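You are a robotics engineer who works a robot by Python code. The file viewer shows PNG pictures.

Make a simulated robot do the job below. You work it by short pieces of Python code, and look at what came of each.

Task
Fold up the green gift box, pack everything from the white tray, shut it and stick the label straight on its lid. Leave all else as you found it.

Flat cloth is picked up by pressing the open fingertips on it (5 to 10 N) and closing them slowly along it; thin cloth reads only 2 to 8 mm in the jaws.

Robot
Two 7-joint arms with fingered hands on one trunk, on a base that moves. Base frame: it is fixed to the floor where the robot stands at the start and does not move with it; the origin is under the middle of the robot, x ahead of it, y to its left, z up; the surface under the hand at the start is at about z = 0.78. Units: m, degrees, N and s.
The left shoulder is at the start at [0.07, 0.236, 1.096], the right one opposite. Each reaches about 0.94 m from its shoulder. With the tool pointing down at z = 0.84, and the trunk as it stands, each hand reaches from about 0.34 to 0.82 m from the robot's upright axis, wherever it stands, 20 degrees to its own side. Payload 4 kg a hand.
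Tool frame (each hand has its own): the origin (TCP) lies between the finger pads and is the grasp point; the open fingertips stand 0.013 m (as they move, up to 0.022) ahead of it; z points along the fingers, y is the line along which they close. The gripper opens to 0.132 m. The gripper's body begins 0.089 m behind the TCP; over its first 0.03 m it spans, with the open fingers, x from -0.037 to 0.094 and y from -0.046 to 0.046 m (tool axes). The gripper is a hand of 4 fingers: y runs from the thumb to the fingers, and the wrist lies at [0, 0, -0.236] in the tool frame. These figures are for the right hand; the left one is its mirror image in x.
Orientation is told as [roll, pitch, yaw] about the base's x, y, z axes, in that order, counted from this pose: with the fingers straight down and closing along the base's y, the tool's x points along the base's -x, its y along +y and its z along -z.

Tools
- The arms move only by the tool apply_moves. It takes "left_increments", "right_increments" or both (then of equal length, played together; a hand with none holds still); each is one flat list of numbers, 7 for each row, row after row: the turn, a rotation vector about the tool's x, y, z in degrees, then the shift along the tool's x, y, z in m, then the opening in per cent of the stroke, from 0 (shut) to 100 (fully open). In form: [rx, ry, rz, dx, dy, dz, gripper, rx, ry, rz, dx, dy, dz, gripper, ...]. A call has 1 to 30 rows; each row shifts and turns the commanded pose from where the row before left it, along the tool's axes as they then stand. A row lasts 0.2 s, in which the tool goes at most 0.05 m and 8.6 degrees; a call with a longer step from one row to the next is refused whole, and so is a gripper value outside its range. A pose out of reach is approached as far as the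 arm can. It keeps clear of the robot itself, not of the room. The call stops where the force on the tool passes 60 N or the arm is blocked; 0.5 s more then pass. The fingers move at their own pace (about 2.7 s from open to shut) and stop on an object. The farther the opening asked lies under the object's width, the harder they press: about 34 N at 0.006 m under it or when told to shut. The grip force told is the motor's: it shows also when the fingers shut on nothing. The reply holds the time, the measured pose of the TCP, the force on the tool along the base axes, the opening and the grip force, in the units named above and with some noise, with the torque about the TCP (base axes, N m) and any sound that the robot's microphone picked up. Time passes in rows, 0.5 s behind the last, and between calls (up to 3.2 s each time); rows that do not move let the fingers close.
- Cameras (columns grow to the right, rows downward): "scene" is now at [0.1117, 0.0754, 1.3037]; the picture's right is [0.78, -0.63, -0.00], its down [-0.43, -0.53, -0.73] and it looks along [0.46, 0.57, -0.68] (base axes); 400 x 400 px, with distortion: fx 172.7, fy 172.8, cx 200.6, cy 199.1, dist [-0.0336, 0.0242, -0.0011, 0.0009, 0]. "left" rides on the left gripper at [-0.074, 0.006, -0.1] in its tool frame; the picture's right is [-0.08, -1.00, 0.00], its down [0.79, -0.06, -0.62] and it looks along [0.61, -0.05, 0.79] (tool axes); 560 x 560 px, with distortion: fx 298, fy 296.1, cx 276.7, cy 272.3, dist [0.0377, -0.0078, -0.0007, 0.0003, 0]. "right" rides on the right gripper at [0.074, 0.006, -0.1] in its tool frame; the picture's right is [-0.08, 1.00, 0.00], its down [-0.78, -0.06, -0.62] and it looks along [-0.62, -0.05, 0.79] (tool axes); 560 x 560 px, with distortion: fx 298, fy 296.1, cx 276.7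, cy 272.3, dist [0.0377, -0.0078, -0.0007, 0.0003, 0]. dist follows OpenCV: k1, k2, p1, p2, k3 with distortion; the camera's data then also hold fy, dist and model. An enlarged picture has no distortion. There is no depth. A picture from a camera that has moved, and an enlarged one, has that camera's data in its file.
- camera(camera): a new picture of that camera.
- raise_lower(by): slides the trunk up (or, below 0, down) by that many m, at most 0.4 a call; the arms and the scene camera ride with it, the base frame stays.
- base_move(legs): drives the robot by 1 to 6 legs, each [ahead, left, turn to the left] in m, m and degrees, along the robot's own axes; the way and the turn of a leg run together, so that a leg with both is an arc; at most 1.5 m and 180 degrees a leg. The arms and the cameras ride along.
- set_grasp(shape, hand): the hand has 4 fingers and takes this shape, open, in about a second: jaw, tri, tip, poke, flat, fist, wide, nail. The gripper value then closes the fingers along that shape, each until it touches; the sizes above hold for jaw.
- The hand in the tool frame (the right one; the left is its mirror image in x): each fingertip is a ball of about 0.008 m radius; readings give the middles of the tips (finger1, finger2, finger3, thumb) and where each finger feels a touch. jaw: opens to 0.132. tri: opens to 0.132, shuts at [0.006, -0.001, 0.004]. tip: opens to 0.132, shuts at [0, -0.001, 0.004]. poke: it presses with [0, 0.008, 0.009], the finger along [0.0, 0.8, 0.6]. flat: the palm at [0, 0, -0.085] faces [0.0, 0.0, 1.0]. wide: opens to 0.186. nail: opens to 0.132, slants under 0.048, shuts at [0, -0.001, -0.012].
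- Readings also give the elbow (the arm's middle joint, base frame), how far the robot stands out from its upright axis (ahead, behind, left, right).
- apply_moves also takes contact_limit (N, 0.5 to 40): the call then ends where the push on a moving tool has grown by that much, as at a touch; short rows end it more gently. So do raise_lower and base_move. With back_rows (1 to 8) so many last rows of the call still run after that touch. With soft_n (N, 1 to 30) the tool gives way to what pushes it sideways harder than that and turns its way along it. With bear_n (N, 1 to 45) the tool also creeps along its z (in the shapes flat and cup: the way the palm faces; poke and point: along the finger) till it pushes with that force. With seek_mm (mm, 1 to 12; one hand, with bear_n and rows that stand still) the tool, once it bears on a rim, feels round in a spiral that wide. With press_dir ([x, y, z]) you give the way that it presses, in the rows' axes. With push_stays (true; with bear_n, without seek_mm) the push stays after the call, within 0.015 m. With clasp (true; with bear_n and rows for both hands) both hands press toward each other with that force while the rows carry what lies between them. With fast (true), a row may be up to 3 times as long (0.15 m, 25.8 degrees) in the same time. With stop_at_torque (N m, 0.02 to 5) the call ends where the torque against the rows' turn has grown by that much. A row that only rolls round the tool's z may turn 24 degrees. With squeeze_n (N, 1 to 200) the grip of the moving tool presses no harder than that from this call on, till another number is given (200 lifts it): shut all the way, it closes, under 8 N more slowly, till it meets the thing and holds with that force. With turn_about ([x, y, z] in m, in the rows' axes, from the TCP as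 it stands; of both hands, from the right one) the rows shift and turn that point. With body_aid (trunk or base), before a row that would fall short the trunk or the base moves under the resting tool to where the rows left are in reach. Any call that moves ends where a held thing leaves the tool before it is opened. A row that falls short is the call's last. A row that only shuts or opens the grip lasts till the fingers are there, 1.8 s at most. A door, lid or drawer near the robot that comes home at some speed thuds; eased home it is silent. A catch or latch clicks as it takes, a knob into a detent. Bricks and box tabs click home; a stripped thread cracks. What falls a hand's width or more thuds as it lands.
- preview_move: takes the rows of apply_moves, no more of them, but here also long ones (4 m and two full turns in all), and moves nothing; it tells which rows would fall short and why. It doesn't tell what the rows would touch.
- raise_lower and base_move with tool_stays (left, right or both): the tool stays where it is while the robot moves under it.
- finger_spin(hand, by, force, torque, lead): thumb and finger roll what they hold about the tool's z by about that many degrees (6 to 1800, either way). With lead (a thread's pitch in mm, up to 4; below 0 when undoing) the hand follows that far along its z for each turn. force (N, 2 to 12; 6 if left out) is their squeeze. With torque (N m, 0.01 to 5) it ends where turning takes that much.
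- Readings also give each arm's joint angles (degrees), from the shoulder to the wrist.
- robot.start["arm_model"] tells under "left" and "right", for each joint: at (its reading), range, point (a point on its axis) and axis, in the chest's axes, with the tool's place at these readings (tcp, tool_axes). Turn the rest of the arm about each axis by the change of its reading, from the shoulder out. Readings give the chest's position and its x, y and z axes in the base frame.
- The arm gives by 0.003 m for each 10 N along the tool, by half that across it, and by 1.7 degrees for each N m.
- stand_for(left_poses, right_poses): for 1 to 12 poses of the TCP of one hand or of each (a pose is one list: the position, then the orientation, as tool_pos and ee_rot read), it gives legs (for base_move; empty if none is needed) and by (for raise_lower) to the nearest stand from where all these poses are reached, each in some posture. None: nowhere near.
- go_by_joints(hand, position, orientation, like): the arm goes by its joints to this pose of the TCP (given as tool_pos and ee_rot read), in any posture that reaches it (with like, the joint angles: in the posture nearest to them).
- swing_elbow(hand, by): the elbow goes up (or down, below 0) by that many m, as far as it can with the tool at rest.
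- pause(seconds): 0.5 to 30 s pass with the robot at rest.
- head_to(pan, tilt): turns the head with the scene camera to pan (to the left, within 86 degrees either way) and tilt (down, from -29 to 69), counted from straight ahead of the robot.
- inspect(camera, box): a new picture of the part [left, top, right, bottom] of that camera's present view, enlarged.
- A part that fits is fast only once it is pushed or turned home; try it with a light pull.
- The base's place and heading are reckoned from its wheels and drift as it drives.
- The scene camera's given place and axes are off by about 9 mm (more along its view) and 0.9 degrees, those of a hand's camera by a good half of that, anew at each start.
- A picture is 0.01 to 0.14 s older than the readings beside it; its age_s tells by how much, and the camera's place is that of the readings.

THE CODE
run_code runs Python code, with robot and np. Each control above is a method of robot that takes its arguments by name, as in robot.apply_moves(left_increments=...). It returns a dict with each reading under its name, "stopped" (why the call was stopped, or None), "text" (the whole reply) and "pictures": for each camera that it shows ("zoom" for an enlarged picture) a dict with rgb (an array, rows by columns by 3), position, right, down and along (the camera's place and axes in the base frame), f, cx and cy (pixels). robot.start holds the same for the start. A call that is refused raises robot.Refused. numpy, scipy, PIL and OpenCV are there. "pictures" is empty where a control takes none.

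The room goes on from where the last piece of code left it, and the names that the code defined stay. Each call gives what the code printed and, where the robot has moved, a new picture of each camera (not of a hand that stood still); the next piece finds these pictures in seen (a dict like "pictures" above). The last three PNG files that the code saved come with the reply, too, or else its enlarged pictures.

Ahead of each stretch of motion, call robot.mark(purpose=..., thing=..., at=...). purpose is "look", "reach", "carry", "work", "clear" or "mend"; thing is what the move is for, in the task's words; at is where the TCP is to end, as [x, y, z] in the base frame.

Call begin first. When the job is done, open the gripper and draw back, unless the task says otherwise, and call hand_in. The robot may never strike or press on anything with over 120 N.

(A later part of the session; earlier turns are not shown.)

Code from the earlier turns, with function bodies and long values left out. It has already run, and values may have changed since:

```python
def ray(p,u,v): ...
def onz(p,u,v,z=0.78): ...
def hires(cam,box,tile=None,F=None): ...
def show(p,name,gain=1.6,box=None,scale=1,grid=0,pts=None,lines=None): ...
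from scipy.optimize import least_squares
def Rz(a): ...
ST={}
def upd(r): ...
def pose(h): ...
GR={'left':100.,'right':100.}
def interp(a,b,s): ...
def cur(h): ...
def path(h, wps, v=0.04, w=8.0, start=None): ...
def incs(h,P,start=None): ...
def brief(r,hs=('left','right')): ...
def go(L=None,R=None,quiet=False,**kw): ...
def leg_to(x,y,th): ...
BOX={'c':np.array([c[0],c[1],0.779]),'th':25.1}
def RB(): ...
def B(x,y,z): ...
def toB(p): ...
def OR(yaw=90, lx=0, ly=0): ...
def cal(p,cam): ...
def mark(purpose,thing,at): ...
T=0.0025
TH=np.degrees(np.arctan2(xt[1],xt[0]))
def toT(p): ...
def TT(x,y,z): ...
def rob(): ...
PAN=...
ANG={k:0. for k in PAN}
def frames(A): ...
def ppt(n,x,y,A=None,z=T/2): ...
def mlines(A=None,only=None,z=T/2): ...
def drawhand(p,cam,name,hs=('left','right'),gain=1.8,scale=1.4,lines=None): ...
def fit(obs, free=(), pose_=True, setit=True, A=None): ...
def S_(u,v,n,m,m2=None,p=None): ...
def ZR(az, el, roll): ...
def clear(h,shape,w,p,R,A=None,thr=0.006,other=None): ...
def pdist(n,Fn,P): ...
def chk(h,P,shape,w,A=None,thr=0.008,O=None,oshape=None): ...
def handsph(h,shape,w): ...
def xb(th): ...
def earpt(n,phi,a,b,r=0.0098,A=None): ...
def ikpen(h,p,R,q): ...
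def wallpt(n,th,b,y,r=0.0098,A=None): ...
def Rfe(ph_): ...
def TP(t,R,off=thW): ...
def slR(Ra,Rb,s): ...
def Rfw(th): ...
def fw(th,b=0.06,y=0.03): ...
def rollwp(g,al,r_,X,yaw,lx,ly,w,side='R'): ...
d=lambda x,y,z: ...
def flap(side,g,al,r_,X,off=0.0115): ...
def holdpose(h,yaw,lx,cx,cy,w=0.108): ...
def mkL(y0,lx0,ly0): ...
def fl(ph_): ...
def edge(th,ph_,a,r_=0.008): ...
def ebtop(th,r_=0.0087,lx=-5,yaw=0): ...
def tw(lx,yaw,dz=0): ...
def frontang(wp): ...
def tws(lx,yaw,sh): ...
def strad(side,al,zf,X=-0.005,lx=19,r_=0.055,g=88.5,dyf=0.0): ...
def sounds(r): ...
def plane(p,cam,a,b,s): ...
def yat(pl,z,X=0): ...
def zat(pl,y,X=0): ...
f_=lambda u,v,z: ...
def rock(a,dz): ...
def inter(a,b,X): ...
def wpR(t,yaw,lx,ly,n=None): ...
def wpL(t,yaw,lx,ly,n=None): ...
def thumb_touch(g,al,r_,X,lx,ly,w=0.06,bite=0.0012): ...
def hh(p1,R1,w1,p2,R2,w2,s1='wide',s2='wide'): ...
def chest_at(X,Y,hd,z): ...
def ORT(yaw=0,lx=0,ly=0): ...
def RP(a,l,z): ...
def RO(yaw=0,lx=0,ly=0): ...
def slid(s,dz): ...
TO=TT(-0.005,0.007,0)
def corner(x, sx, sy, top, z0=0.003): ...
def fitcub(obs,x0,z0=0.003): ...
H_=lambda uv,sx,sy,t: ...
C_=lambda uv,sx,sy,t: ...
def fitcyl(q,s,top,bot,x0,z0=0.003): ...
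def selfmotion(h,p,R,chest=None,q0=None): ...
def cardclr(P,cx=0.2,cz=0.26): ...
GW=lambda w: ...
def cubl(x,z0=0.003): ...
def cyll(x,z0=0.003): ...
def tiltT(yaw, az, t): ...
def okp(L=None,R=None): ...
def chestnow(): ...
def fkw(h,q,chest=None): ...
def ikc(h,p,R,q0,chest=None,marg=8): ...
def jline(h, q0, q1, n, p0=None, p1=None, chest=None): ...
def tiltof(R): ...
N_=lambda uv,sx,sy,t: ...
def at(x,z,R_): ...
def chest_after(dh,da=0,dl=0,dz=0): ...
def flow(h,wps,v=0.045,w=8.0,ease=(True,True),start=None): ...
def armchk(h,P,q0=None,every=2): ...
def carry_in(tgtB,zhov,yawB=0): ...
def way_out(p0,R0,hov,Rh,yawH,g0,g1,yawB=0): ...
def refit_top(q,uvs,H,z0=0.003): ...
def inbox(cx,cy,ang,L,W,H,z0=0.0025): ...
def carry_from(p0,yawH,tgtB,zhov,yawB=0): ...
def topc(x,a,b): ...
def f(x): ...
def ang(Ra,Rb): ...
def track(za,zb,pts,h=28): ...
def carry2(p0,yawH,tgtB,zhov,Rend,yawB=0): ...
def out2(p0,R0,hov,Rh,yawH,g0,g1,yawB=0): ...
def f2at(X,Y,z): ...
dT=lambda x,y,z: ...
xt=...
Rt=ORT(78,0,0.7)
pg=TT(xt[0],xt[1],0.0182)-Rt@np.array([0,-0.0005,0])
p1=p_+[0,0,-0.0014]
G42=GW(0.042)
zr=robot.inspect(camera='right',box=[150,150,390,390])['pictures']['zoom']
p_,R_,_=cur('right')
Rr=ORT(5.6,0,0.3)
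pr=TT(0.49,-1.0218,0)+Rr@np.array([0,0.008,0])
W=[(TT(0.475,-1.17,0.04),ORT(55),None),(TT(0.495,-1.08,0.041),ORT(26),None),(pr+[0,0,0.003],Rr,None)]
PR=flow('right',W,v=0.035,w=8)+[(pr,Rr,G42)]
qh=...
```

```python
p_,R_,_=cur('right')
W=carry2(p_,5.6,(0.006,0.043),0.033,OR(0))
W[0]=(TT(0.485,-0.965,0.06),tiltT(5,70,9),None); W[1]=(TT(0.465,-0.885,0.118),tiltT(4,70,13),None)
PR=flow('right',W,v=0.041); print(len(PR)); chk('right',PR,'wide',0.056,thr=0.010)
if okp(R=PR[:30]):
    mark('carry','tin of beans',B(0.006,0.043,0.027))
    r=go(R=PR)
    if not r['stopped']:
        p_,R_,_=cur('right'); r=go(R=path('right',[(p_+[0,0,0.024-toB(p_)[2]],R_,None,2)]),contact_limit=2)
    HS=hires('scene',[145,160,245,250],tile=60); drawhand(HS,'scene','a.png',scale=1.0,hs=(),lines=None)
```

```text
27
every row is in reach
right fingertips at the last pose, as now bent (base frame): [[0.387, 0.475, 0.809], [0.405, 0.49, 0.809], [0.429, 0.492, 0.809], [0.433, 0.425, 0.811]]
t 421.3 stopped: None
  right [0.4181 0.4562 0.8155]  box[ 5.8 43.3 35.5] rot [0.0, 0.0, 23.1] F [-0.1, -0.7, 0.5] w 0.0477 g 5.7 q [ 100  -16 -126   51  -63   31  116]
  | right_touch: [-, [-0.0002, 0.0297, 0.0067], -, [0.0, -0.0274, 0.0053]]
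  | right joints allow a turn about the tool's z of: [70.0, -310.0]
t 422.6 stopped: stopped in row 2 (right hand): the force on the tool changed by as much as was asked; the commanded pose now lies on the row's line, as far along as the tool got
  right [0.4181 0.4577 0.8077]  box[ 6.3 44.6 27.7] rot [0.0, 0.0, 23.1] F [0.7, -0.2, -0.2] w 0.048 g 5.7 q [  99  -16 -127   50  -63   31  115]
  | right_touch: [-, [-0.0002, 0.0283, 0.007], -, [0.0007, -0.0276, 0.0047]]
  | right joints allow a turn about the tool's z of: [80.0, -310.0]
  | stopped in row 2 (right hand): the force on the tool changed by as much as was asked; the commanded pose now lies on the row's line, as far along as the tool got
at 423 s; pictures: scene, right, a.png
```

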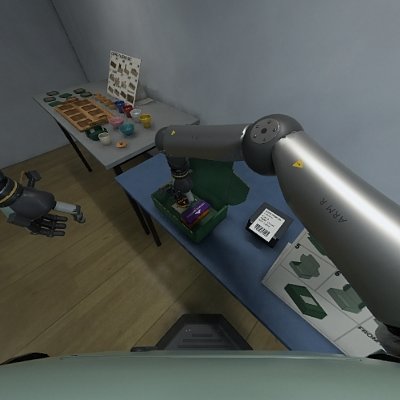

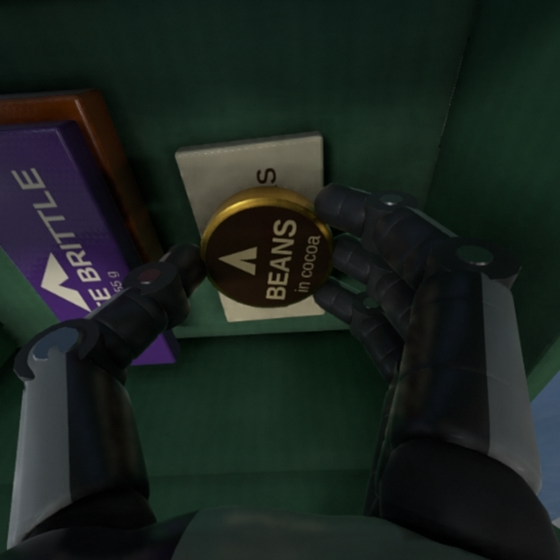

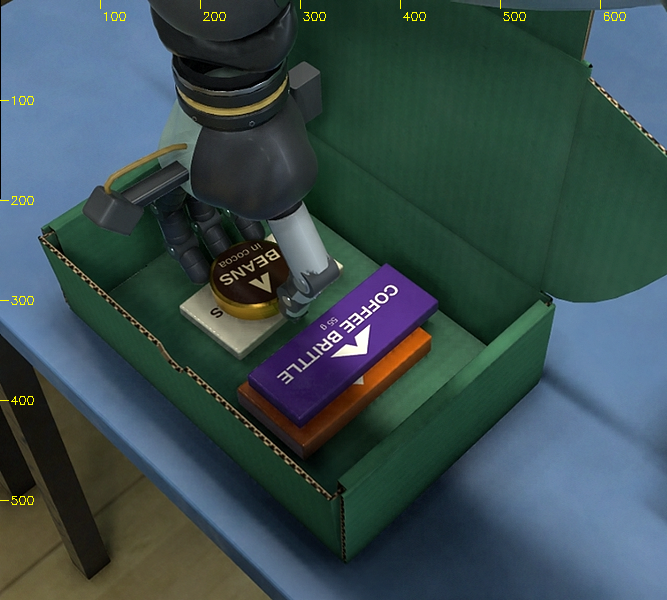

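```python
z=robot.inspect(camera='scene',box=[215,192,239,216])['pictures']['zoom']; show(cal(z,'scene'),'a.png',1.8,scale=2.2,grid=50,lines=None)
show(cal(z,'scene'),'b.png',1.8,scale=2.2,grid=50,lines=mlines(only=['wingR','lid','back','spR','outR'],z=0.0025))
p=robot.camera(camera='right')['pictures']['right']; show(p,'c.png',3,scale=1.5)
print(ANG)
for n_,x_,y_ in (('lid',0.16,-0.116),('wingR',0.162,-0.116),('wingR',0.166,-0.135),('spR',0.0775,-0.2037),('spR',0.0775,-0.2115)):
    print(n_,[np.round(ppt(n_,x_,y_,z=zz)*1000,1) for zz in(0,0.0025)])
```

```text
{'floor': 0.0, 'front': np.float64(85.18380323788774), 'back': np.float64(89.39503059053774), 'lid': np.float64(-3.517625170237437), 'tuck': np.float64(1.3150291746829899), 'efL': 90, 'ebL': 90, 'outL': 90, 'spL': 88, 'inL': 92, 'wingL': 0.0, 'efR': 90, 'ebR': 90, 'outR': 90, 'spR': 88, 'inR': 92, 'wingR': 0.0}
lid [array([  85.7, -116. ,   77.6]), array([  83.2, -116. ,   77.7])]
wingR [array([  85.8, -116. ,   79.6]), array([  83.3, -116. ,   79.7])]
wingR [array([  86.1, -135. ,   83.5]), array([  83.6, -135. ,   83.7])]
spR [array([  77.5, -124.5,   81.7]), array([  77.5, -124.5,   79.2])]
spR [array([  77.5, -116.7,   82. ]), array([  77.5, -116.7,   79.5])]
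at 423 s; pictures: a.png, b.png, c.png
```

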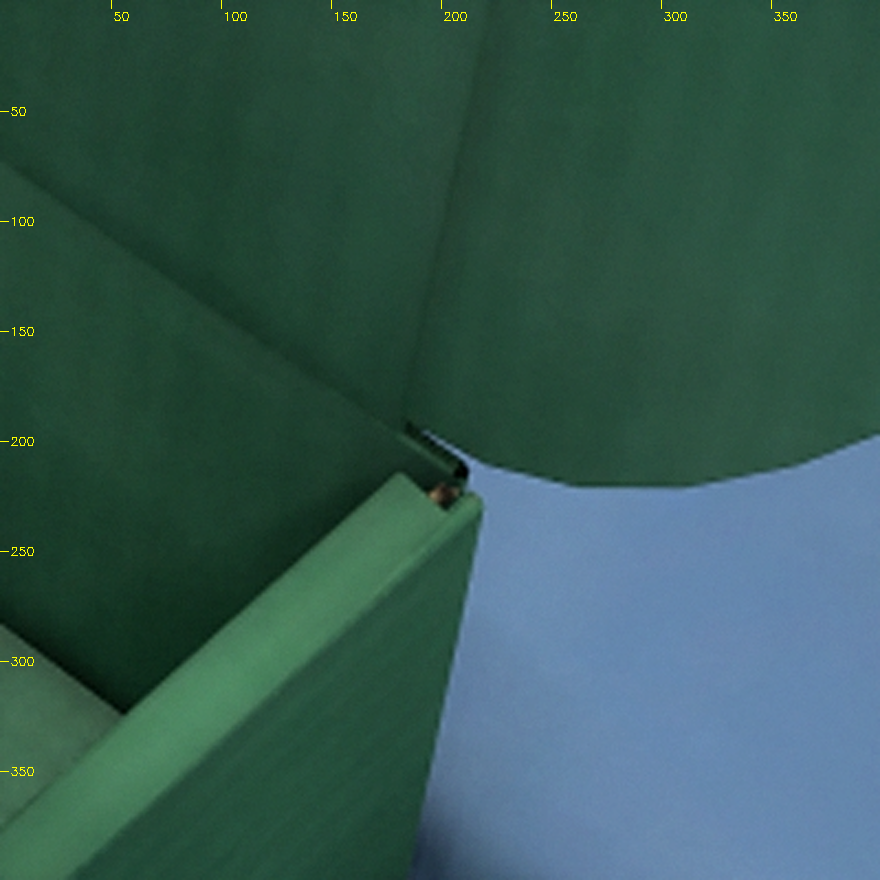

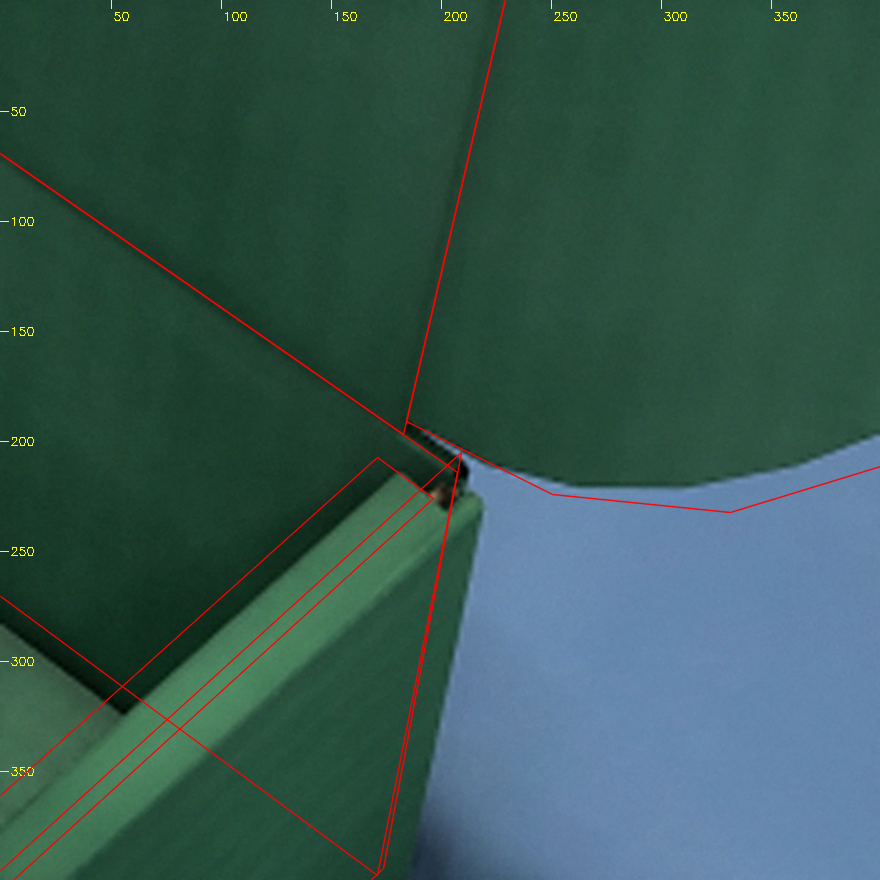

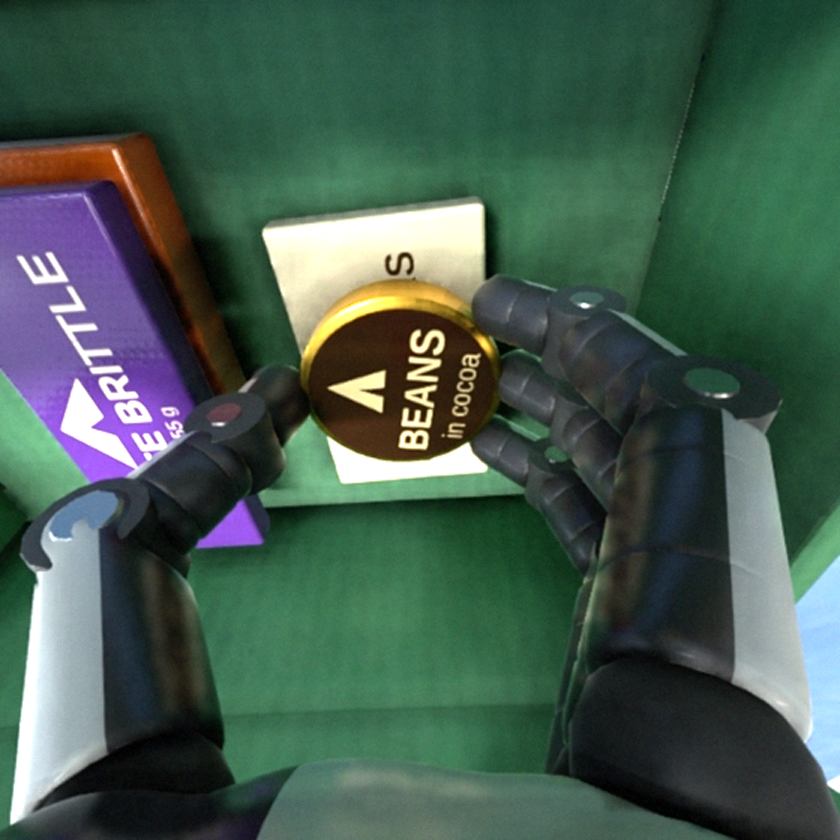

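```python
q=cal(z,'scene'); F=frames(ANG); Fw=F['wingR']; o0=B(*(Fw@np.array([0.2,-0.15,T,1]))[:3]); nn=RB()@Fw[:3,2]
def onpanel(q,u,v,n_):
    Fw=frames(ANG)[n_]; o0=B(*(Fw@np.array([0,0,T,1]))[:3]); nn=RB()@Fw[:3,2]; o,dr=ray(q,u,v); P=o+dr*((o0-o)@nn)/(dr@nn); return (np.linalg.inv(Fw)@np.r_[toB(P),1])[:2]
print([np.round(onpanel(q,u/2.2,v/2.2,'wingR')*1000,1) for u,v in((405,420),(490,465),(580,487),(690,487),(800,464),(880,433))])
wo=[(0.162,0.116),(0.164,0.126),(0.169,0.137),(0.177,0.148),(0.188,0.158),(0.206,0.171),(0.232,0.183),(0.289,0.183),(0.317,0.116)]
PAN['wingL']=PAN['wingL'][:3]+(wo,); PAN['wingR']=PAN['wingR'][:3]+([(x_,-y_) for x_,y_ in wo],)
PAN['tuck']=PAN['tuck'][:3]+([(0.321,-0.111),(0.375,-0.111),(0.386,-0.106),(0.391,-0.095),(0.391,0.095),(0.386,0.106),(0.375,0.111),(0.321,0.111)],)
```

```text
[array([ 162.1, -115.9]), array([ 164. , -127.2]), array([ 169.6, -138. ]), array([ 179.7, -150.1]), array([ 192.4, -160.9]), array([ 203.1, -168. ])]
at 423 s; pictures: none, as the robot has not moved
```

```python
def Aw(phi,th,tuck=None): 
    A=dict(ANG); A.update(wingL=phi,wingR=phi,lid=th+90-ANG['back']); 
    if tuck is not None: A['tuck']=tuck
    return A
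def wpt(s,A,h,b,n): return B(*ppt('wingL' if s>0 else 'wingR',0.16+h,s*(0.116+b),A,z=T/2-n))
def dig(hand,w,p,R,A,pre,pan):
    nm,C,rad=handsph(hand,'wide',w); idx=[i for i,n in enumerate(nm) if n.startswith(pre)]; P=((p+C[idx]@R.T)-BOX['c'])@RB(); F=frames(A)
    return min((pdist(n,F[n],P)-rad[idx]).min() for n in pan)+0.001
def wingpose(s,phi,th,a,el,w,bt,h=0.103,pinch=False):
    hand='left' if s>0 else 'right'; A=Aw(phi,th); R_=ZR(-s*a,el,180); wn='wingL' if s>0 else 'wingR'
    tip=np.array([0,w/2+0.008,0.005]) if s>0 else np.array([0,-(w/2+0.010),0.0035]); outer='f' if s>0 else 'th'; inner='th' if s>0 else 'f'
    if pinch: p_=wpt(s,A,h,bt,0)-R_@np.array([0,-0.001,0.004]); return p_,R_,A,0,0
    n=0.035
    while n>0.005 and dig(hand,w,wpt(s,A,h,bt,n)-R_@tip,R_,A,outer,[wn])>0: n-=0.0004
    p_=wpt(s,A,h,bt,n)-R_@tip; return p_,R_,A,n,dig(hand,w,p_,R_,A,inner,[wn,'lid'])
for s in(-1,1):
    for a in (28,32,36,40):
        p_,R_,A,n,ic=wingpose(s,0,-5,a,8,0.028,0.055); print(s,a,round(n*1000,1),round(ic*1000,1))
```

```text
-1 28 16.2 -5.1
-1 32 15.0 -1.0
-1 36 14.2 2.7
-1 40 13.0 6.6
1 28 16.6 -3.8
1 32 15.0 0.6
1 36 13.8 4.4
1 40 12.6 8.1
at 423 s; pictures: none, as the robot has not moved
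```

```python
WF=[(0,33,8,.055,-4),(9,24.5,8,.055,-5),(18,16,8,.054,-6),(27,8,8,.053,-7),(36,1,9,.052,-7),(46,-1,11,.050,-7),(57,1,14,.048,-7),(68,4,17,.046,-7),(79,8,19,.045,-6),(90,11,20,.044,-6),(100,12,20,.044,-5)]
WP=[(-5,20,0),(3,19,.002),(11,17,.0035),(19,15,.004),(27,13,.004),(35,11,.004),(42,9,.004),(48,8,.004)]
def pullpose(s,th,el,bias,phi=100,a=12,h=0.105,b=0.044):
    k_=1-bias/np.hypot(h,b); return wingpose(s,phi,th,a,el,0.0,b*k_,h*k_,pinch=True)
SEQ={}
for s in(-1,1):
    SEQ[s]=[wingpose(s,phi,th,a,el,0.028,bt)+(0.028,) for phi,a,el,bt,th in WF]+[pullpose(s,th,el,bi)+(0.004,) for th,el,bi in WP]
for i in range(len(SEQ[1])):
    pr_,Rr_,A,n,ic,w_=SEQ[-1][i]; pl_,Rl_,_,n2,ic2,_=SEQ[1][i]
    print(i,'R',np.round(toB(pr_)*1000),round(ic*1000),[c for c in clear('right','wide',w_,pr_,Rr_,A,thr=0.012,other=('left','wide',w_,pl_,Rl_)) if not c.startswith('wingR')],'| L',np.round(toB(pl_)*1000),round(ic2*1000),[c for c in clear('left','wide',w_,pl_,Rl_,A,thr=0.012) if not c.startswith('wingL')])
for X,z_ in((-0.56,1.175),(-0.64,1.175)):
    ch=chest_at(X,-0.42,0,z_); print('stand',X)
    for s,hand,q0_ in((-1,'right',[60,30,-80,100,0,20,60]),(1,'left',[60,30,-80,100,0,20,-110])):
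        qq=q0_
        for i in(0,3,5,10,14,18):
            qq,e=ikc(hand,SEQ[s][i][0],SEQ[s][i][1],qq,ch); print(' ',hand,i,np.round(qq).astype(int),round(e,1),np.round(toT(fkw(hand,qq,ch)[2][3]),2))
```

```text
0 R [  91. -153.  180.] -1 ['lid~f3d 7'] | L [ 90. 155. 180.] 1 ['lid~thd 10']
1 R [  86. -152.  180.] 1 ['lid~f3d 8'] | L [ 86. 155. 180.] 2 ['lid~thd 11']
2 R [  82. -150.  181.] 1 ['lid~f3d 8'] | L [ 82. 152. 181.] 2 ['lid~thd 10']
3 R [  79. -147.  182.] 2 ['lid~f3d 8'] | L [ 78. 149. 182.] 3 ['lid~thd 10']
4 R [  74. -142.  183.] 3 ['lid~f3d 9'] | L [ 73. 145. 183.] 4 ['lid~thd 11']
5 R [  66. -135.  184.] 10 [] | L [ 66. 138. 184.] 11 []
6 R [  58. -126.  185.] 20 [] | L [ 57. 128. 185.] 20 []
7 R [  53. -118.  186.] 25 [] | L [ 52. 120. 186.] 25 []
8 R [  46. -111.  186.] 28 [] | L [ 45. 112. 186.] 28 []
9 R [  44. -102.  186.] 26 [] | L [ 43. 105. 186.] 26 []
10 R [ 40. -95. 185.] 23 [] | L [ 39.  98. 186.] 22 []
11 R [  47. -108.  187.] 0 [] | L [ 47. 110. 187.] 0 []
12 R [  33. -108.  180.] 0 [] | L [ 33. 110. 180.] 0 []
13 R [  20. -108.  171.] 0 [] | L [ 20. 110. 171.] 0 []
14 R [   8. -108.  161.] 0 [] | L [  8. 110. 161.] 0 []
15 R [  -3. -108.  150.] 0 [] | L [ -2. 110. 150.] 0 []
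16 R [ -12. -108.  137.] 0 [] | L [-12. 110. 137.] 0 []
17 R [ -19. -108.  126.] 0 [] | L [-18. 110. 126.] 0 []
18 R [ -23. -108.  115.] 0 ['front~f1p 11'] | L [-23. 110. 115.] 0 ['lid~f1d 12', 'efL~f3d 12', 'outL~f3d 3', 'spL~f3d 2', 'inL~f3d 3']
stand -0.56
  right 0 [ 65  50 -85  90   7  -6 -15] 0.0 [-0.27 -0.91  0.29]
  right 3 [ 60  43 -84 100  23 -44 -25] 0.0 [-0.25 -0.87  0.26]
  right 5 [ 62  38 -86 101  30 -60 -29] 0.0 [-0.23 -0.85  0.26]
  right 10 [ 59  41 -71 108  -9 -54 -10] 0.0 [-0.25 -0.87  0.26]
  right 14 [ 55  46 -81 112  17 -52 -26] 0.0 [-0.27 -0.89  0.25]
  right 18 [ 46  43 -88 110  45 -41 -45] 0.0 [-0.29 -0.87  0.21]
  left 0 [  98   42 -138   88   33  -13 -171] 0.0 [-0.22  0.03  0.41]
  left 3 [ 101   33 -140  100   27  -54 -164] 0.0 [-0.19 -0.01  0.43]
  left 5 [  97   33 -126  103    7  -66 -156] 0.0 [-0.19 -0.02  0.42]
  left 10 [ 101   38 -122  108   -8  -51 -152] 0.0 [-0.2   0.    0.44]
  left 14 [ 103   35 -139  112   20  -58 -163] 0.0 [-0.2  -0.01  0.44]
  left 18 [  98   29 -147  111   40  -63 -172] 20.6 [-0.18 -0.03  0.42]
stand -0.64
  right 0 [ 73  39 -93  68   9   3  -8] 0.0 [-0.29 -0.85  0.31]
  right 3 [ 70  35 -91  81  15 -37 -11] 0.0 [-0.29 -0.83  0.29]
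  right 5 [ 70  32 -89  84  14 -52 -11] 0.0 [-0.28 -0.81  0.29]
  right 10 [ 71  35 -81  90 -11 -43  -2] 0.0 [-0.29 -0.83  0.3 ]
  right 14 [ 68  40 -88  96   8 -44 -11] 0.0 [-0.31 -0.86  0.29]
  right 18 [ 60  39 -96  95  34 -40 -26] 0.0 [-0.32 -0.85  0.25]
  left 0 [  92   32 -134   66   30   -4 -161] 0.0 [-0.27 -0.02  0.39]
  left 3 [  96   29 -132   82   17  -43 -157] 0.0 [-0.26 -0.04  0.41]
  left 5 [  93   28 -121   85    1  -55 -154] 0.0 [-0.25 -0.05  0.4 ]
  left 10 [  97   32 -119   91   -8  -40 -153] 0.0 [-0.26 -0.03  0.42]
  left 14 [  99   32 -132   96   10  -47 -157] 0.0 [-0.27 -0.02  0.43]
  left 18 [  94   26 -145   95   40  -54 -169] 0.0 [-0.25 -0.05  0.39]
at 423 s; pictures: none, as the robot has not moved
```

```python
p_,R_,_=cur('right'); G60=GW(0.061); st=(p_,R_,G60)
W=[(p_+[0,0,0.035],R_,G60),(B(-0.006,0.028,0.125),OR(8,4,0),G60),(B(-0.05,-0.03,0.19),OR(32,16,0),GW(0.048))]
PR=flow('right',W,start=st,v=0.042); print(len(PR)); chk('right',PR,'wide',0.06,thr=0.010)
tg=TT(-0.57,-0.422,0); leg=leg_to(tg[0],tg[1],TH); print(leg)
x0,y0,h0=rob()
for s_ in np.linspace(0,1,7):
    t=np.radians(leg[2]*s_); V=np.eye(2) if t==0 else np.array([[np.sin(t)/t,-(1-np.cos(t))/t],[(1-np.cos(t))/t,np.sin(t)/t]])
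    c=np.r_[np.array([x0,y0])+Rz(h0)[:2,:2]@V@np.array(leg[:2])*s_,0]; mv=lambda P:c+Rz(leg[2]*s_)@(np.array(P)-[x0,y0,0])
    print(np.round(toT(c)[:2],2),np.round(toT(mv(PR[-1][0])),2),clear('right','wide',0.05,mv(PR[-1][0]),Rz(leg[2]*s_)@PR[-1][1],thr=0.03),np.round(toT(mv(ST['left_tool_pos'])),2),np.round(toT(mv(ST['right_elbow'])),2))
ok=okp(R=PR)
```

```text
8
[-0.13790600077886053, 0.5442296534382491, -44.1901472097242]
[-0.25 -0.86] [ 0.07 -0.45  0.19] [] [-0.22 -0.31  0.18] [ 0.11 -0.67  0.43]
[-0.32 -0.81] [ 0.05 -0.44  0.19] [] [-0.23 -0.26  0.18] [ 0.06 -0.66  0.43]
[-0.39 -0.75] [ 0.02 -0.43  0.19] [] [-0.22 -0.21  0.18] [ 0.01 -0.65  0.43]
[-0.45 -0.67] [-0.   -0.41  0.19] [] [-0.22 -0.17  0.18] [-0.04 -0.63  0.43]
[-0.5 -0.6] [-0.02 -0.39  0.19] [] [-0.21 -0.12  0.18] [-0.09 -0.6   0.43]
[-0.54 -0.51] [-0.04 -0.37  0.19] [] [-0.19 -0.08  0.18] [-0.13 -0.57  0.43]
[-0.57 -0.42] [-0.05 -0.35  0.19] [] [-0.16 -0.04  0.18] [-0.17 -0.53  0.43]
every row is in reach
right fingertips at the last pose, as now bent (base frame): [[0.363, 0.364, 0.953], [0.371, 0.386, 0.957], [0.389, 0.401, 0.964], [0.425, 0.346, 0.97]]
at 423 s; pictures: scene
```

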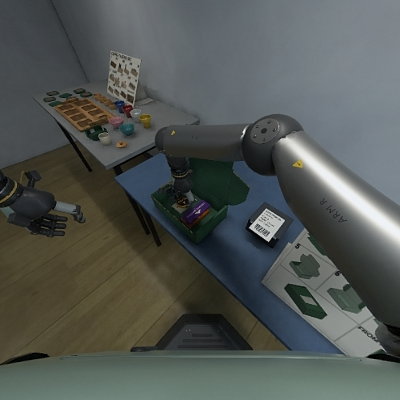

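```python
mark('clear','tin of beans',PR[-1][0])
IR=[0,0,0,0,0,0,G60]+incs('right',PR); r=upd(robot.apply_moves(right_increments=IR)); GR['right']=PR[-1][2]; brief(r,['right'])
if not r['stopped']:
    mark('reach','green gift box',TT(-0.05,-0.35,0.19))
    r=upd(robot.base_move(legs=[leg_to(tg[0],tg[1],TH)])); brief(r); print(rob())
    HS=hires('scene',[130,105,290,235],tile=70); drawhand(HS,'scene','a.png',scale=1.1,hs=(),lines=None); drawhand(HS,'scene','b.png',scale=1.1,hs=(),lines=mlines(only=['front','back','outL','outR','lid','wingL','wingR','tuck']))
```

```text
t 425.6 stopped: None
  right [0.3969 0.3645 0.9669]  box[-50.  -32.6 186.9] rot [-8.5, -13.5, 56.3] F [-0.7, 0.1, -0.1] w 0.047 g 0.1 q [ 126  -12 -115   87  -72   26  106]
  | right joints allow a turn about the tool's z of: [70.0, -80.0]
t 429.2 stopped: None
  left [0.0087 0.6476 0.9588]  box[-294.7  380.8  178.8] rot [-12.1, -7.3, 37.8] F [0.3, -1.2, 0.0] w 0.0397 g 0.0 q [ 158   85 -142  130  -85   14 -122]
  right [0.2313 0.4053 0.9675]  box[-186.    70.3  187.5] rot [-8.3, -13.5, 12.4] F [0.0, 0.1, 0.1] w 0.0482 g 0.1 q [ 126  -11 -115   87  -72   26  106]
[-0.215  0.142 23.3  ]
at 429 s; pictures: scene, right, left, a.png, b.png
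```

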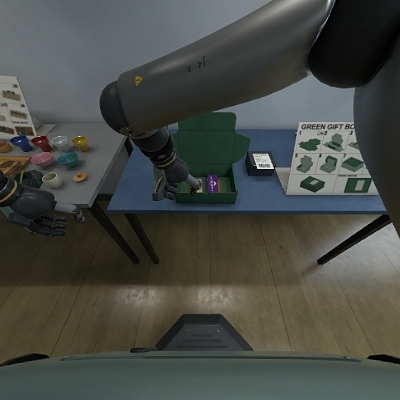

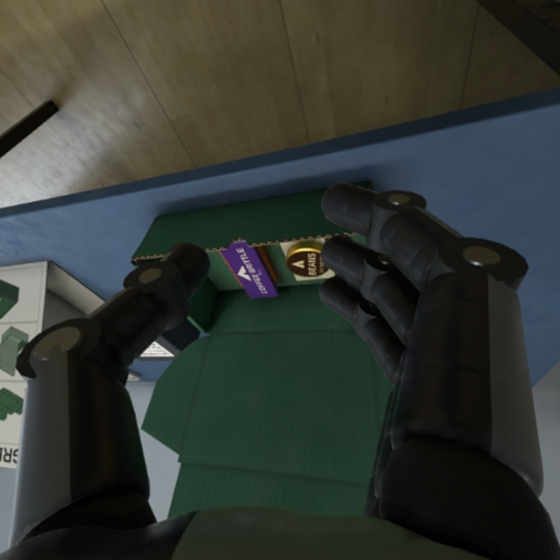

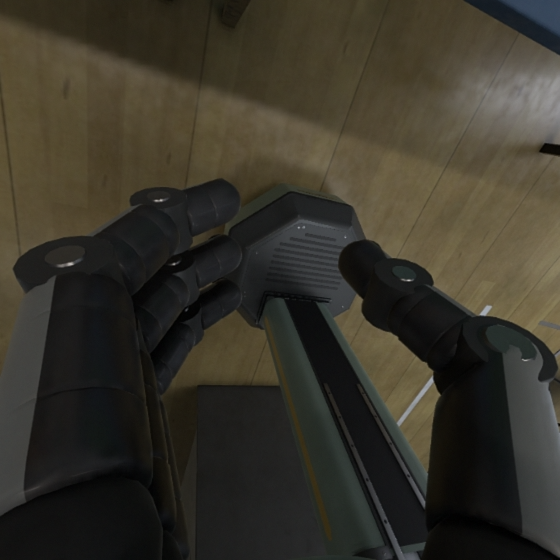

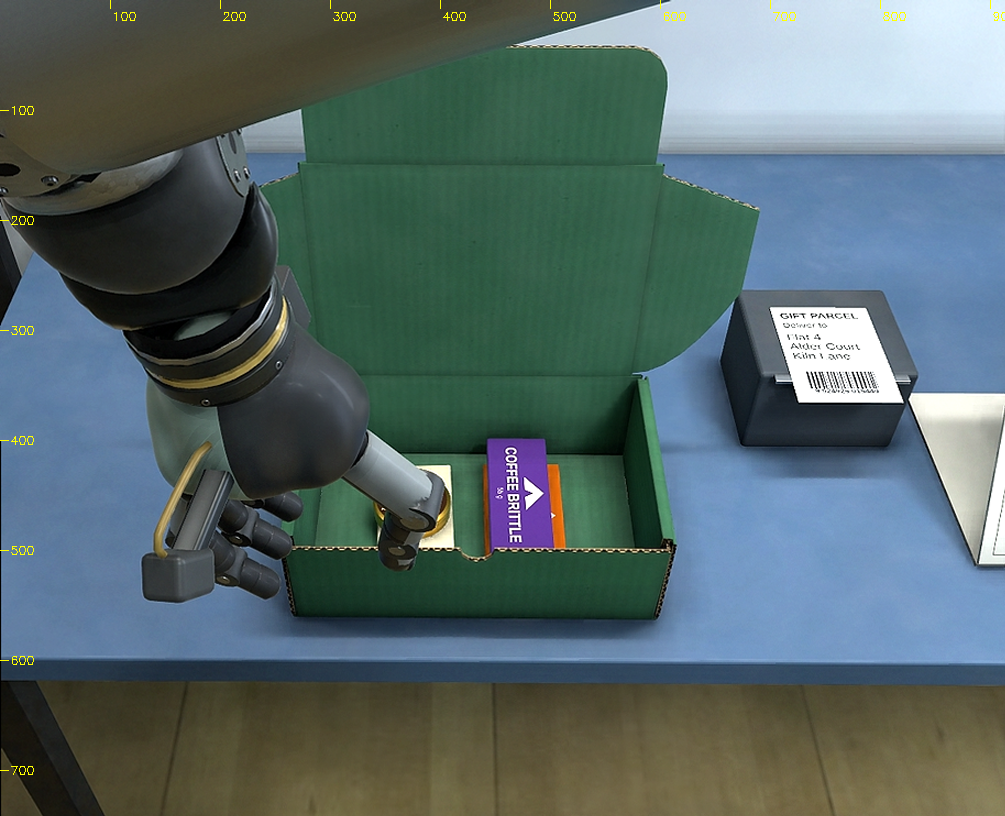

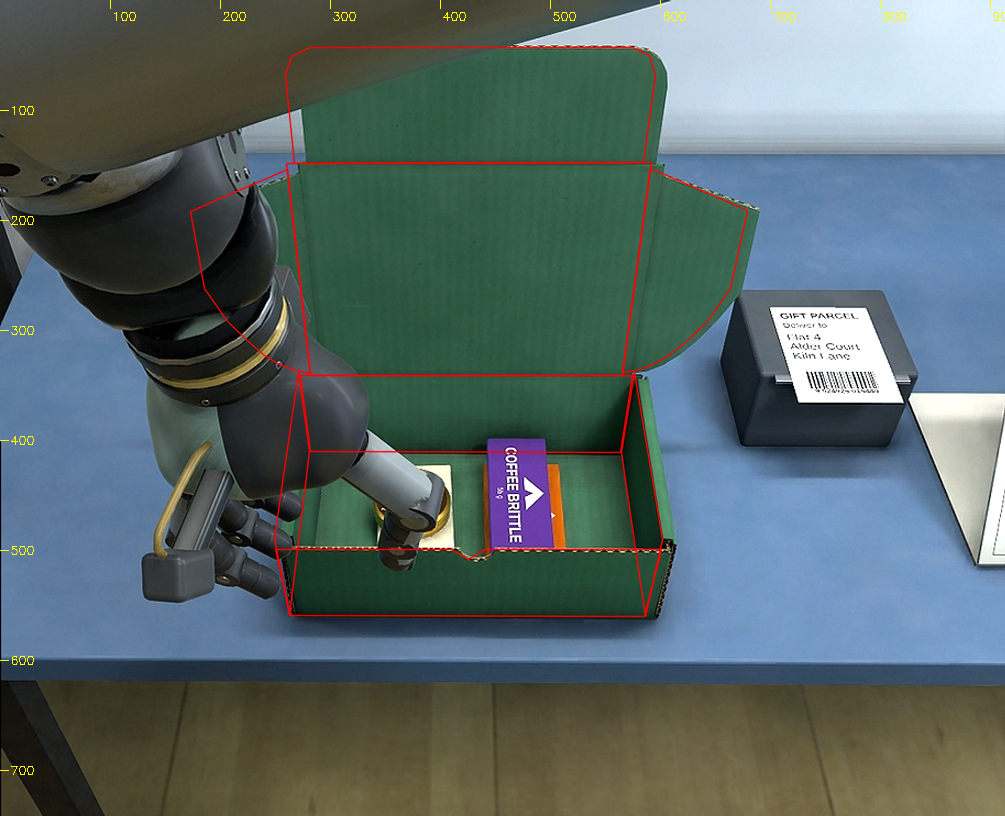

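```python
k=1.1; c_old,th_old=BOX['c'].copy(),BOX['th']
obs=[S_(299,163,'lid',(0.321,0.116)),S_(664,164,'lid',(0.321,-0.116)),S_(759,209,'wingR',(0.289,-0.183)),S_(668,550,'front',(-0.16,-0.1235,0.00125)),S_(476,560,'front',(-0.149,0,0.00125)),S_(297,616,'front',(-0.0836,0.1235,0)),S_(655,618,'front',(-0.0836,-0.1235,0)),S_(633,374,'lid',(0.162,-0.116)),S_(600,47,'tuck',(0.391,-0.05),(0.391,0.05))]
fit(obs,['front','lid','tuck'])
dth_=BOX['th']-th_old; TO=BOX['c']+Rz(dth_)@(TO-c_old); TH=TH+dth_
q=cal(HS,'scene'); print([np.round(toT(onz(q,u/k,v/k))*1000) for u,v in((10,660),(1000,663),(1000,154))])
def wingpose(s,phi,th,a,el,w,bt,h=0.103,pinch=False):
    hand='left' if s>0 else 'right'; A=Aw(phi,th); R_=ZR(-s*a,el,180 if s<0 else 0); wn='wingL' if s>0 else 'wingR'
    tip=np.array([0,-(w/2+0.010),0.0035])
    if pinch: return wpt(s,A,h,bt,0)-R_@np.array([0,-0.001,0.004]),R_,A,0,0
    n=0.035
    while n>0.005 and dig(hand,w,wpt(s,A,h,bt,n)-R_@tip,R_,A,'th',[wn])>0: n-=0.0004
    p_=wpt(s,A,h,bt,n)-R_@tip; return p_,R_,A,n,dig(hand,w,p_,R_,A,'f',[wn,'lid'])
th0=ANG['lid']+ANG['back']-90; print('lid lean',th0)
PRE={}
for s,hand in((-1,'right'),(1,'left')):
    p_,R_,A,n,ic=wingpose(s,0,th0,35,8,0.028,0.055); PRE[s]=(p_-R_[:,2]*0.045-R_[:,1]*0.003,R_)
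    print(np.round(toB(PRE[s][0])*1000),clear(hand,'wide',0.048,*PRE[s],A,thr=0.02))
rp,rR=pose('right'); lp,lR=pose('left')
PR=flow('right',[(B(-0.12,-0.06,0.20),slR(rR,PRE[-1][1],0.5),None),(PRE[-1][0]-PRE[-1][1][:,2]*0.05,slR(rR,PRE[-1][1],0.93),None),(PRE[-1][0],PRE[-1][1],GW(0.048))],w=8.3)
Lm=OR(85,45,-10)
PL=flow('left',[(B(-0.17,0.33,0.185),Lm,GW(0.048)),(PRE[1][0]-PRE[1][1][:,2]*0.05,slR(Lm,PRE[1][1],0.88),None),(PRE[1][0],PRE[1][1],GW(0.048))],w=8.3)
print(len(PR),len(PL))
def stretch(P,n,start):
    Q=[start]+P; out=[]
    for i in range(1,n+1):
        x_=i*len(P)/n; j=min(int(x_),len(P)-1); out.append(interp(Q[j],Q[j+1],x_-j))
    return out
n=max(len(PR),len(PL)); PR=stretch(PR,n,cur('right')); PL=stretch(PL,n,cur('left'))
chk('right',PR,'wide',0.048,thr=0.02,O=PL,oshape=('left','wide',0.048)); chk('left',PL,'wide',0.048,thr=0.02)
ok=okp(PL[:30],PR[:30])
```

```text
moved [-0.1 -6.6] turned -0.5 table [ 123. -428.] -0.4 {'front': 85.3, 'lid': -3.9, 'tuck': 1.3} res [0.7, 0.8, 1.5, 1.6, 0.7, 1.0, 1.8, 0.4, 0.0]
[array([  -3., -106.,    0.]), array([   4., -775.,    0.]), array([ 682., -987.,    0.])]
lid lean -4.512262736975529
[  55. -181.  186.] ['wingR~thd 18']
[ 55. 181. 186.] ['wingL~thd 18']
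13 21
right 20 ['wingR~thd 18']
left 20 ['wingL~thd 18']
every row is in reach
left fingertips at the last pose, as now bent (base frame): [[0.409, 0.569, 0.942], [0.412, 0.569, 0.965], [0.415, 0.568, 0.988], [0.423, 0.625, 0.965]]
right fingertips at the last pose, as now bent (base frame): [[0.527, 0.282, 0.943], [0.529, 0.285, 0.965], [0.531, 0.287, 0.988], [0.584, 0.248, 0.966]]
at 429 s; pictures: scene
```

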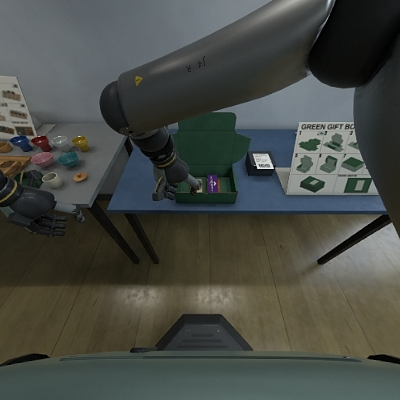

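```python
mark('reach','green gift box',PRE[-1][0])
r=go(PL,PR); print(np.round(toT(ST['left_elbow']),2),np.round(toT(ST['right_elbow']),2))
HS=hires('scene',[140,105,275,225],tile=62); drawhand(HS,'scene','a.png',scale=1.05,hs=('left','right'),lines=mlines(only=['front','back','lid','wingL','wingR','tuck']))
for h_,nm_ in(('left','b.png'),('right','c.png')):
    p=robot.camera(camera=h_)['pictures'][h_]; globals()['H'+h_]=hires(h_,[40,40,520,520],tile=260); show(cal(globals()['H'+h_],h_),nm_,2.2,scale=0.9,grid=100,lines=mlines(only=['lid','wingL','wingR'],z=0.0025))
```

```text
t 434.4 stopped: None
  left [0.4126 0.5963 0.9647]  box[ 54.5 181.3 184.7] rot [0.7, 81.8, 168.4] F [0.9, 0.5, -0.3] w 0.0475 g 0.0 q [  86   54 -114   94   20   -5   -4]
  right [0.5529 0.263  0.9664]  box[  55.  -180.3  186.4] rot [-0.2, -81.9, 58.0] F [0.2, 0.5, 0.1] w 0.0481 g 0.0 q [  90   56 -120   95   23   -4   -2]
  | left joints allow a turn about the tool's z of: [180.0, -190.0]
  | right joints allow a turn about the tool's z of: [190.0, -180.0]
[-0.28  0.09  0.36] [-0.28 -0.92  0.38]
at 434 s; pictures: scene, right, left, a.png, b.png, c.png
```

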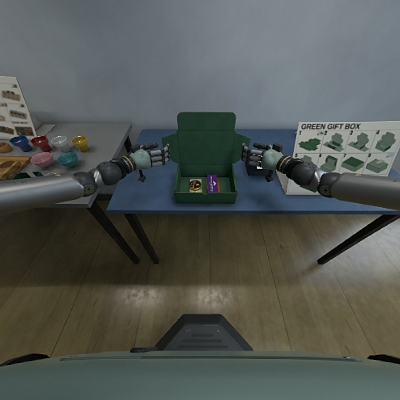

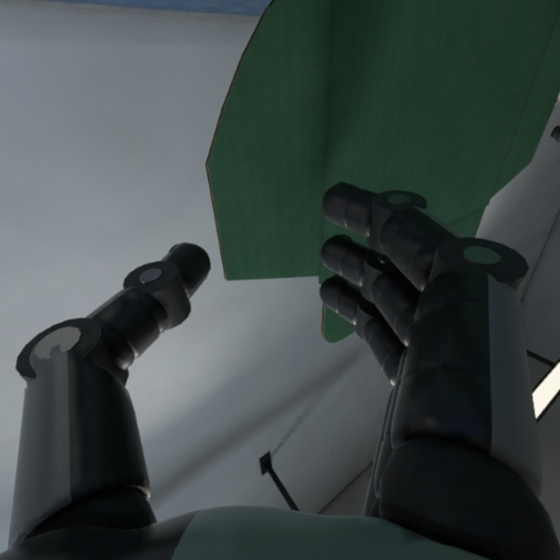

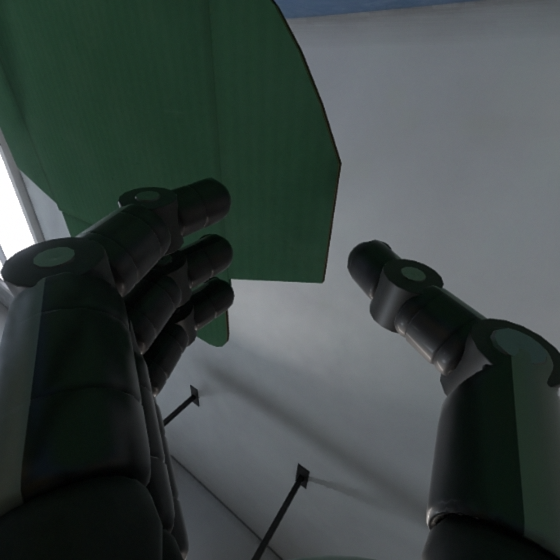

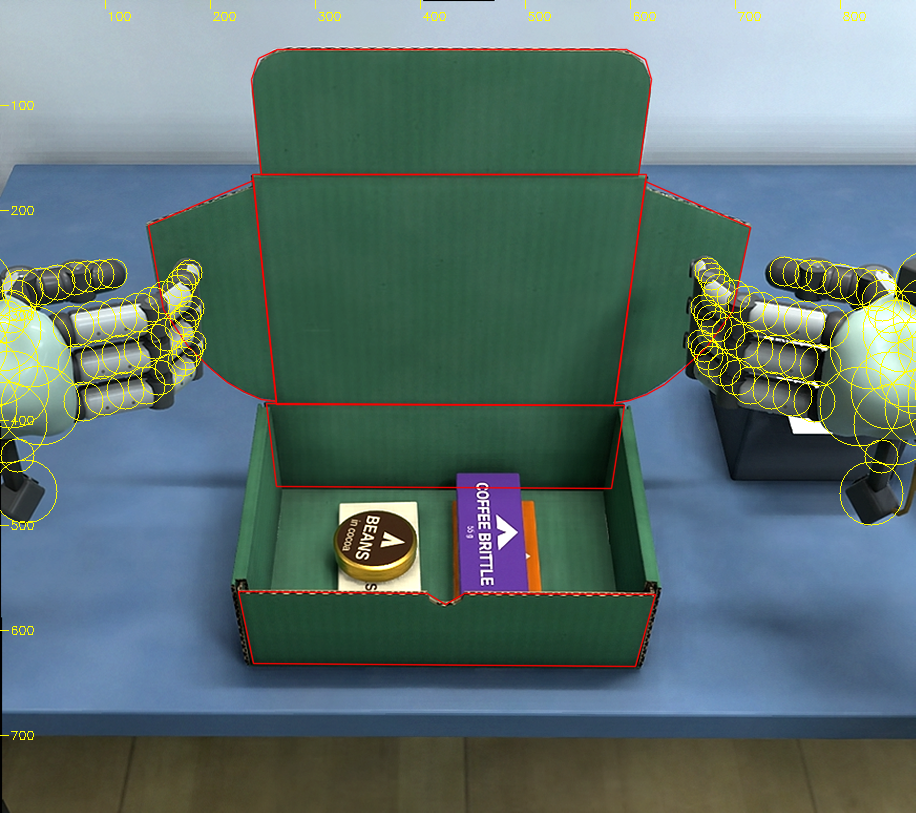

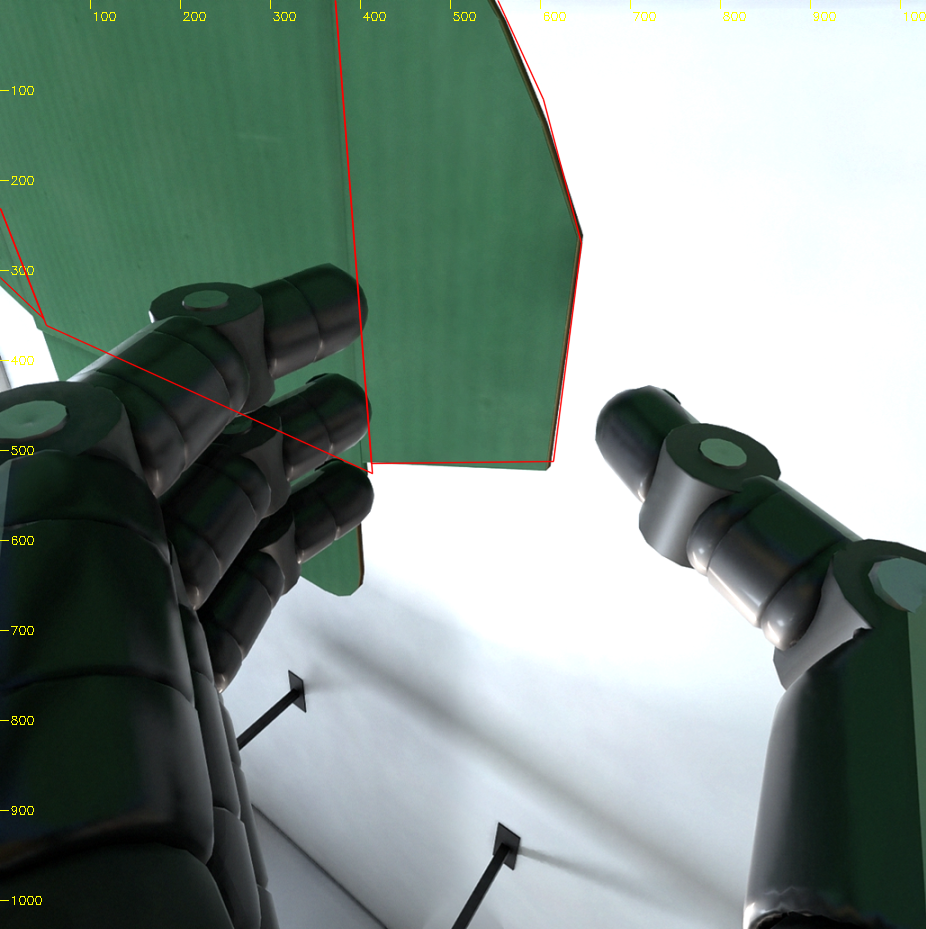

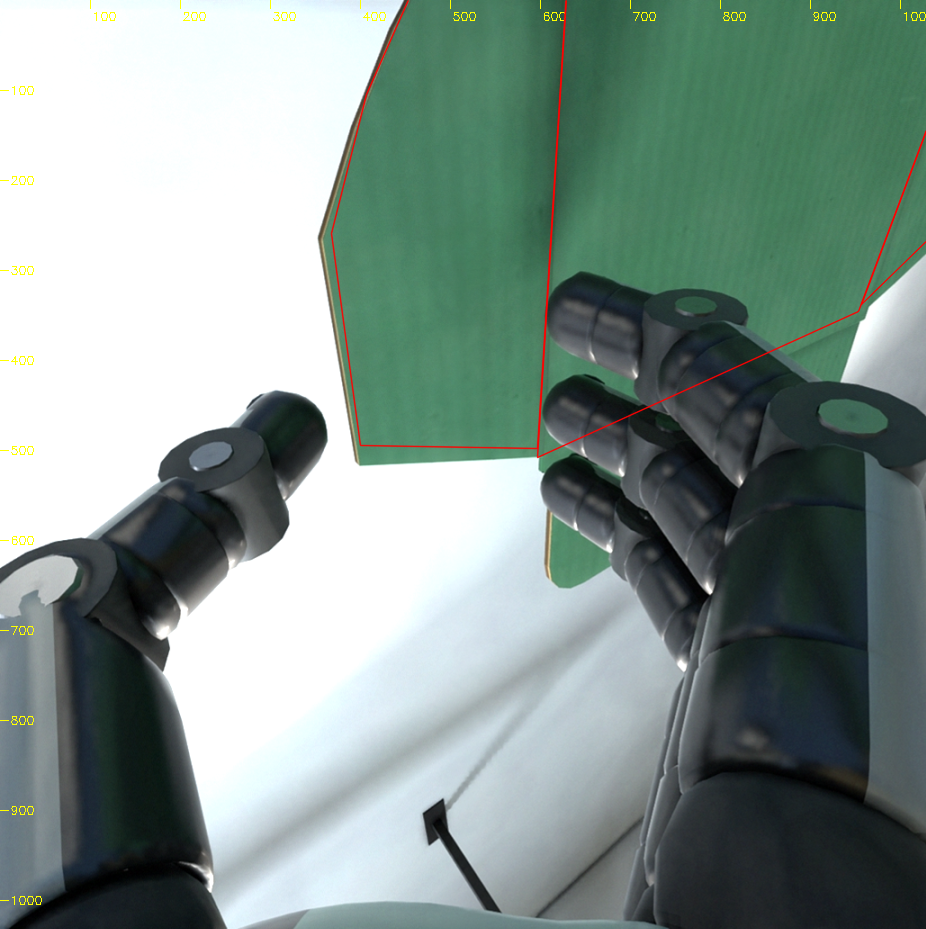

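```python
def hoff(hand,H,obs,sc=0.9):
    q=cal(H,hand)
    def f(x):
        o=[]
        for ob in obs:
            (u,v),n_,m=ob[:3]; org,dr=ray(q,u/sc,v/sc); P=B(*(ppt(n_,*m,z=T)+x/1000))
            if len(ob)==3: o+=list(((P-org)-dr*((P-org)@dr))*1000*0.15/np.linalg.norm(P-org))
            else:
                nn=np.cross(dr,B(*(ppt(n_,*ob[3],z=T)+x/1000))-P); o.append((P-org)@nn/np.linalg.norm(nn)*1000)
        return np.r_[o,x*0.15]
    s_=least_squares(f,np.zeros(3)); print(hand,np.round(s_.x,1),np.round(f(s_.x)[:-3],1)); return s_.x/1000
OFF={1:hoff('left',Hleft,[((546,469),'wingL',(0.289,0.183)),((577,240),'wingL',(0.232,0.183),(0.289,0.183)),((367,463),'wingL',(0.317,0.116)),((36,328),'lid',(0.321,-0.116)),((339,100),'lid',(0.2,0.116),(0.3,0.116))]),
     -1:hoff('right',Hright,[((360,464),'wingR',(0.289,-0.183)),((324,240),'wingR',(0.232,-0.183),(0.289,-0.183)),((539,457),'wingR',(0.317,-0.116)),((866,318),'lid',(0.321,0.116))])}
```

```text
left [-2.  -0.3  0.7] [ 0.4  0.5 -0.7  0.1 -0.5  0.2  0.9  0.7  0.7 -0.   0.7]
right [-4.9 -3.4  1.7] [ 0.5  0.  -0.6 -0.5 -0.2 -0.4  0.8  0.4  0.   0. ]
at 434 s; pictures: none, as the robot has not moved
```

```python
def wrow(s,phi,a,el,bt,th,w=0.028):
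    p_,R_,A,n,ic=wingpose(s,phi,th,a,el,w,bt); return (p_+d(*OFF[s]),R_,GW(w))
OFF[-1]=np.array([-0.0045,-0.003,0.0015])
ROWS={}
for s,hand in((-1,'right'),(1,'left')):
    p0,R0,_=wrow(s,0,35,8,0.055,th0); p0=p0-R0[:,1]*0.001
    ap=[(p0-R0[:,2]*0.030-R0[:,1]*0.004,R0,GW(0.042)),(p0-R0[:,2]*0.014-R0[:,1]*0.003,R0,GW(0.035)),(p0-R0[:,2]*0.003-R0[:,1]*0.001,R0,GW(0.028))]
    for b_,w_ in zip(ap,(0.045,0.038,0.031)): print(hand,clear(hand,'wide',w_,b_[0]-d(*OFF[s]),b_[1],Aw(0,th0),thr=0.008))
    ROWS[s]=ap+[wrow(s,0,33,8,.055,th0)]+[wrow(s,phi,a,el,bt,th) for phi,a,el,bt,th in [(6,27,8,.055,-5),(13,20,8,.055,-5.5),(21,13,8,.054,-6),(29,6,8,.053,-6.5),(36,1,9,.052,-7)]]
if okp(ROWS[1],ROWS[-1]):
    mark('work','green gift box',ROWS[-1][-1][0])
    r=go(ROWS[1],ROWS[-1],squeeze_n=10)
    HS=hires('scene',[140,105,275,225],tile=62); drawhand(HS,'scene','a.png',scale=1.05,hs=(),lines=mlines(Aw(36,-7),only=['front','back','lid','wingL','wingR','tuck']))
```

```text
right ['wingR~thd 7']
right ['wingR~thd -2']
right ['wingR~thd 0']
left ['wingL~thd 7']
left ['wingL~thd -2']
left ['wingL~thd 0']
every row is in reach
left fingertips at the last pose, as now bent (base frame): [[0.457, 0.54, 0.941], [0.461, 0.541, 0.964], [0.464, 0.542, 0.986], [0.435, 0.6, 0.964]]
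right fingertips at the last pose, as now bent (base frame): [[0.542, 0.331, 0.941], [0.545, 0.333, 0.963], [0.549, 0.334, 0.986], [0.57, 0.271, 0.964]]
t 437.1 stopped: stopped in row 9 (left hand): the held thing left the tool; the commanded pose is now the measured one
  left [0.444  0.5683 0.9652]  box[ 72.6 143.3 185.2] rot [-0.8, 81.2, -159.0] F [-0.6, 2.3, 0.1] w 0.0296 g 0.0 q [  80   37 -108   98   25  -59   -8]
  right [0.5543 0.3002 0.964 ]  box[  70.7 -146.6  184. ] rot [-0.6, -81.2, 24.5] F [0.4, -1.4, -0.8] w 0.0294 g 0.0 q [  84   41 -113  101   25  -59   -4]
  | left_touch: [-, -, -, [0.0001, -0.0246, -0.0139]]
  | right_touch: [-, -, -, [0.0004, -0.0238, -0.0153]]
  | left joints allow a turn about the tool's z of: [230.0, -270.0]
  | right joints allow a turn about the tool's z of: [270.0, -220.0]
  | stopped in row 9 (left hand): the held thing left the tool; the commanded pose is now the measured one
at 437 s; pictures: scene, right, left, a.png
```

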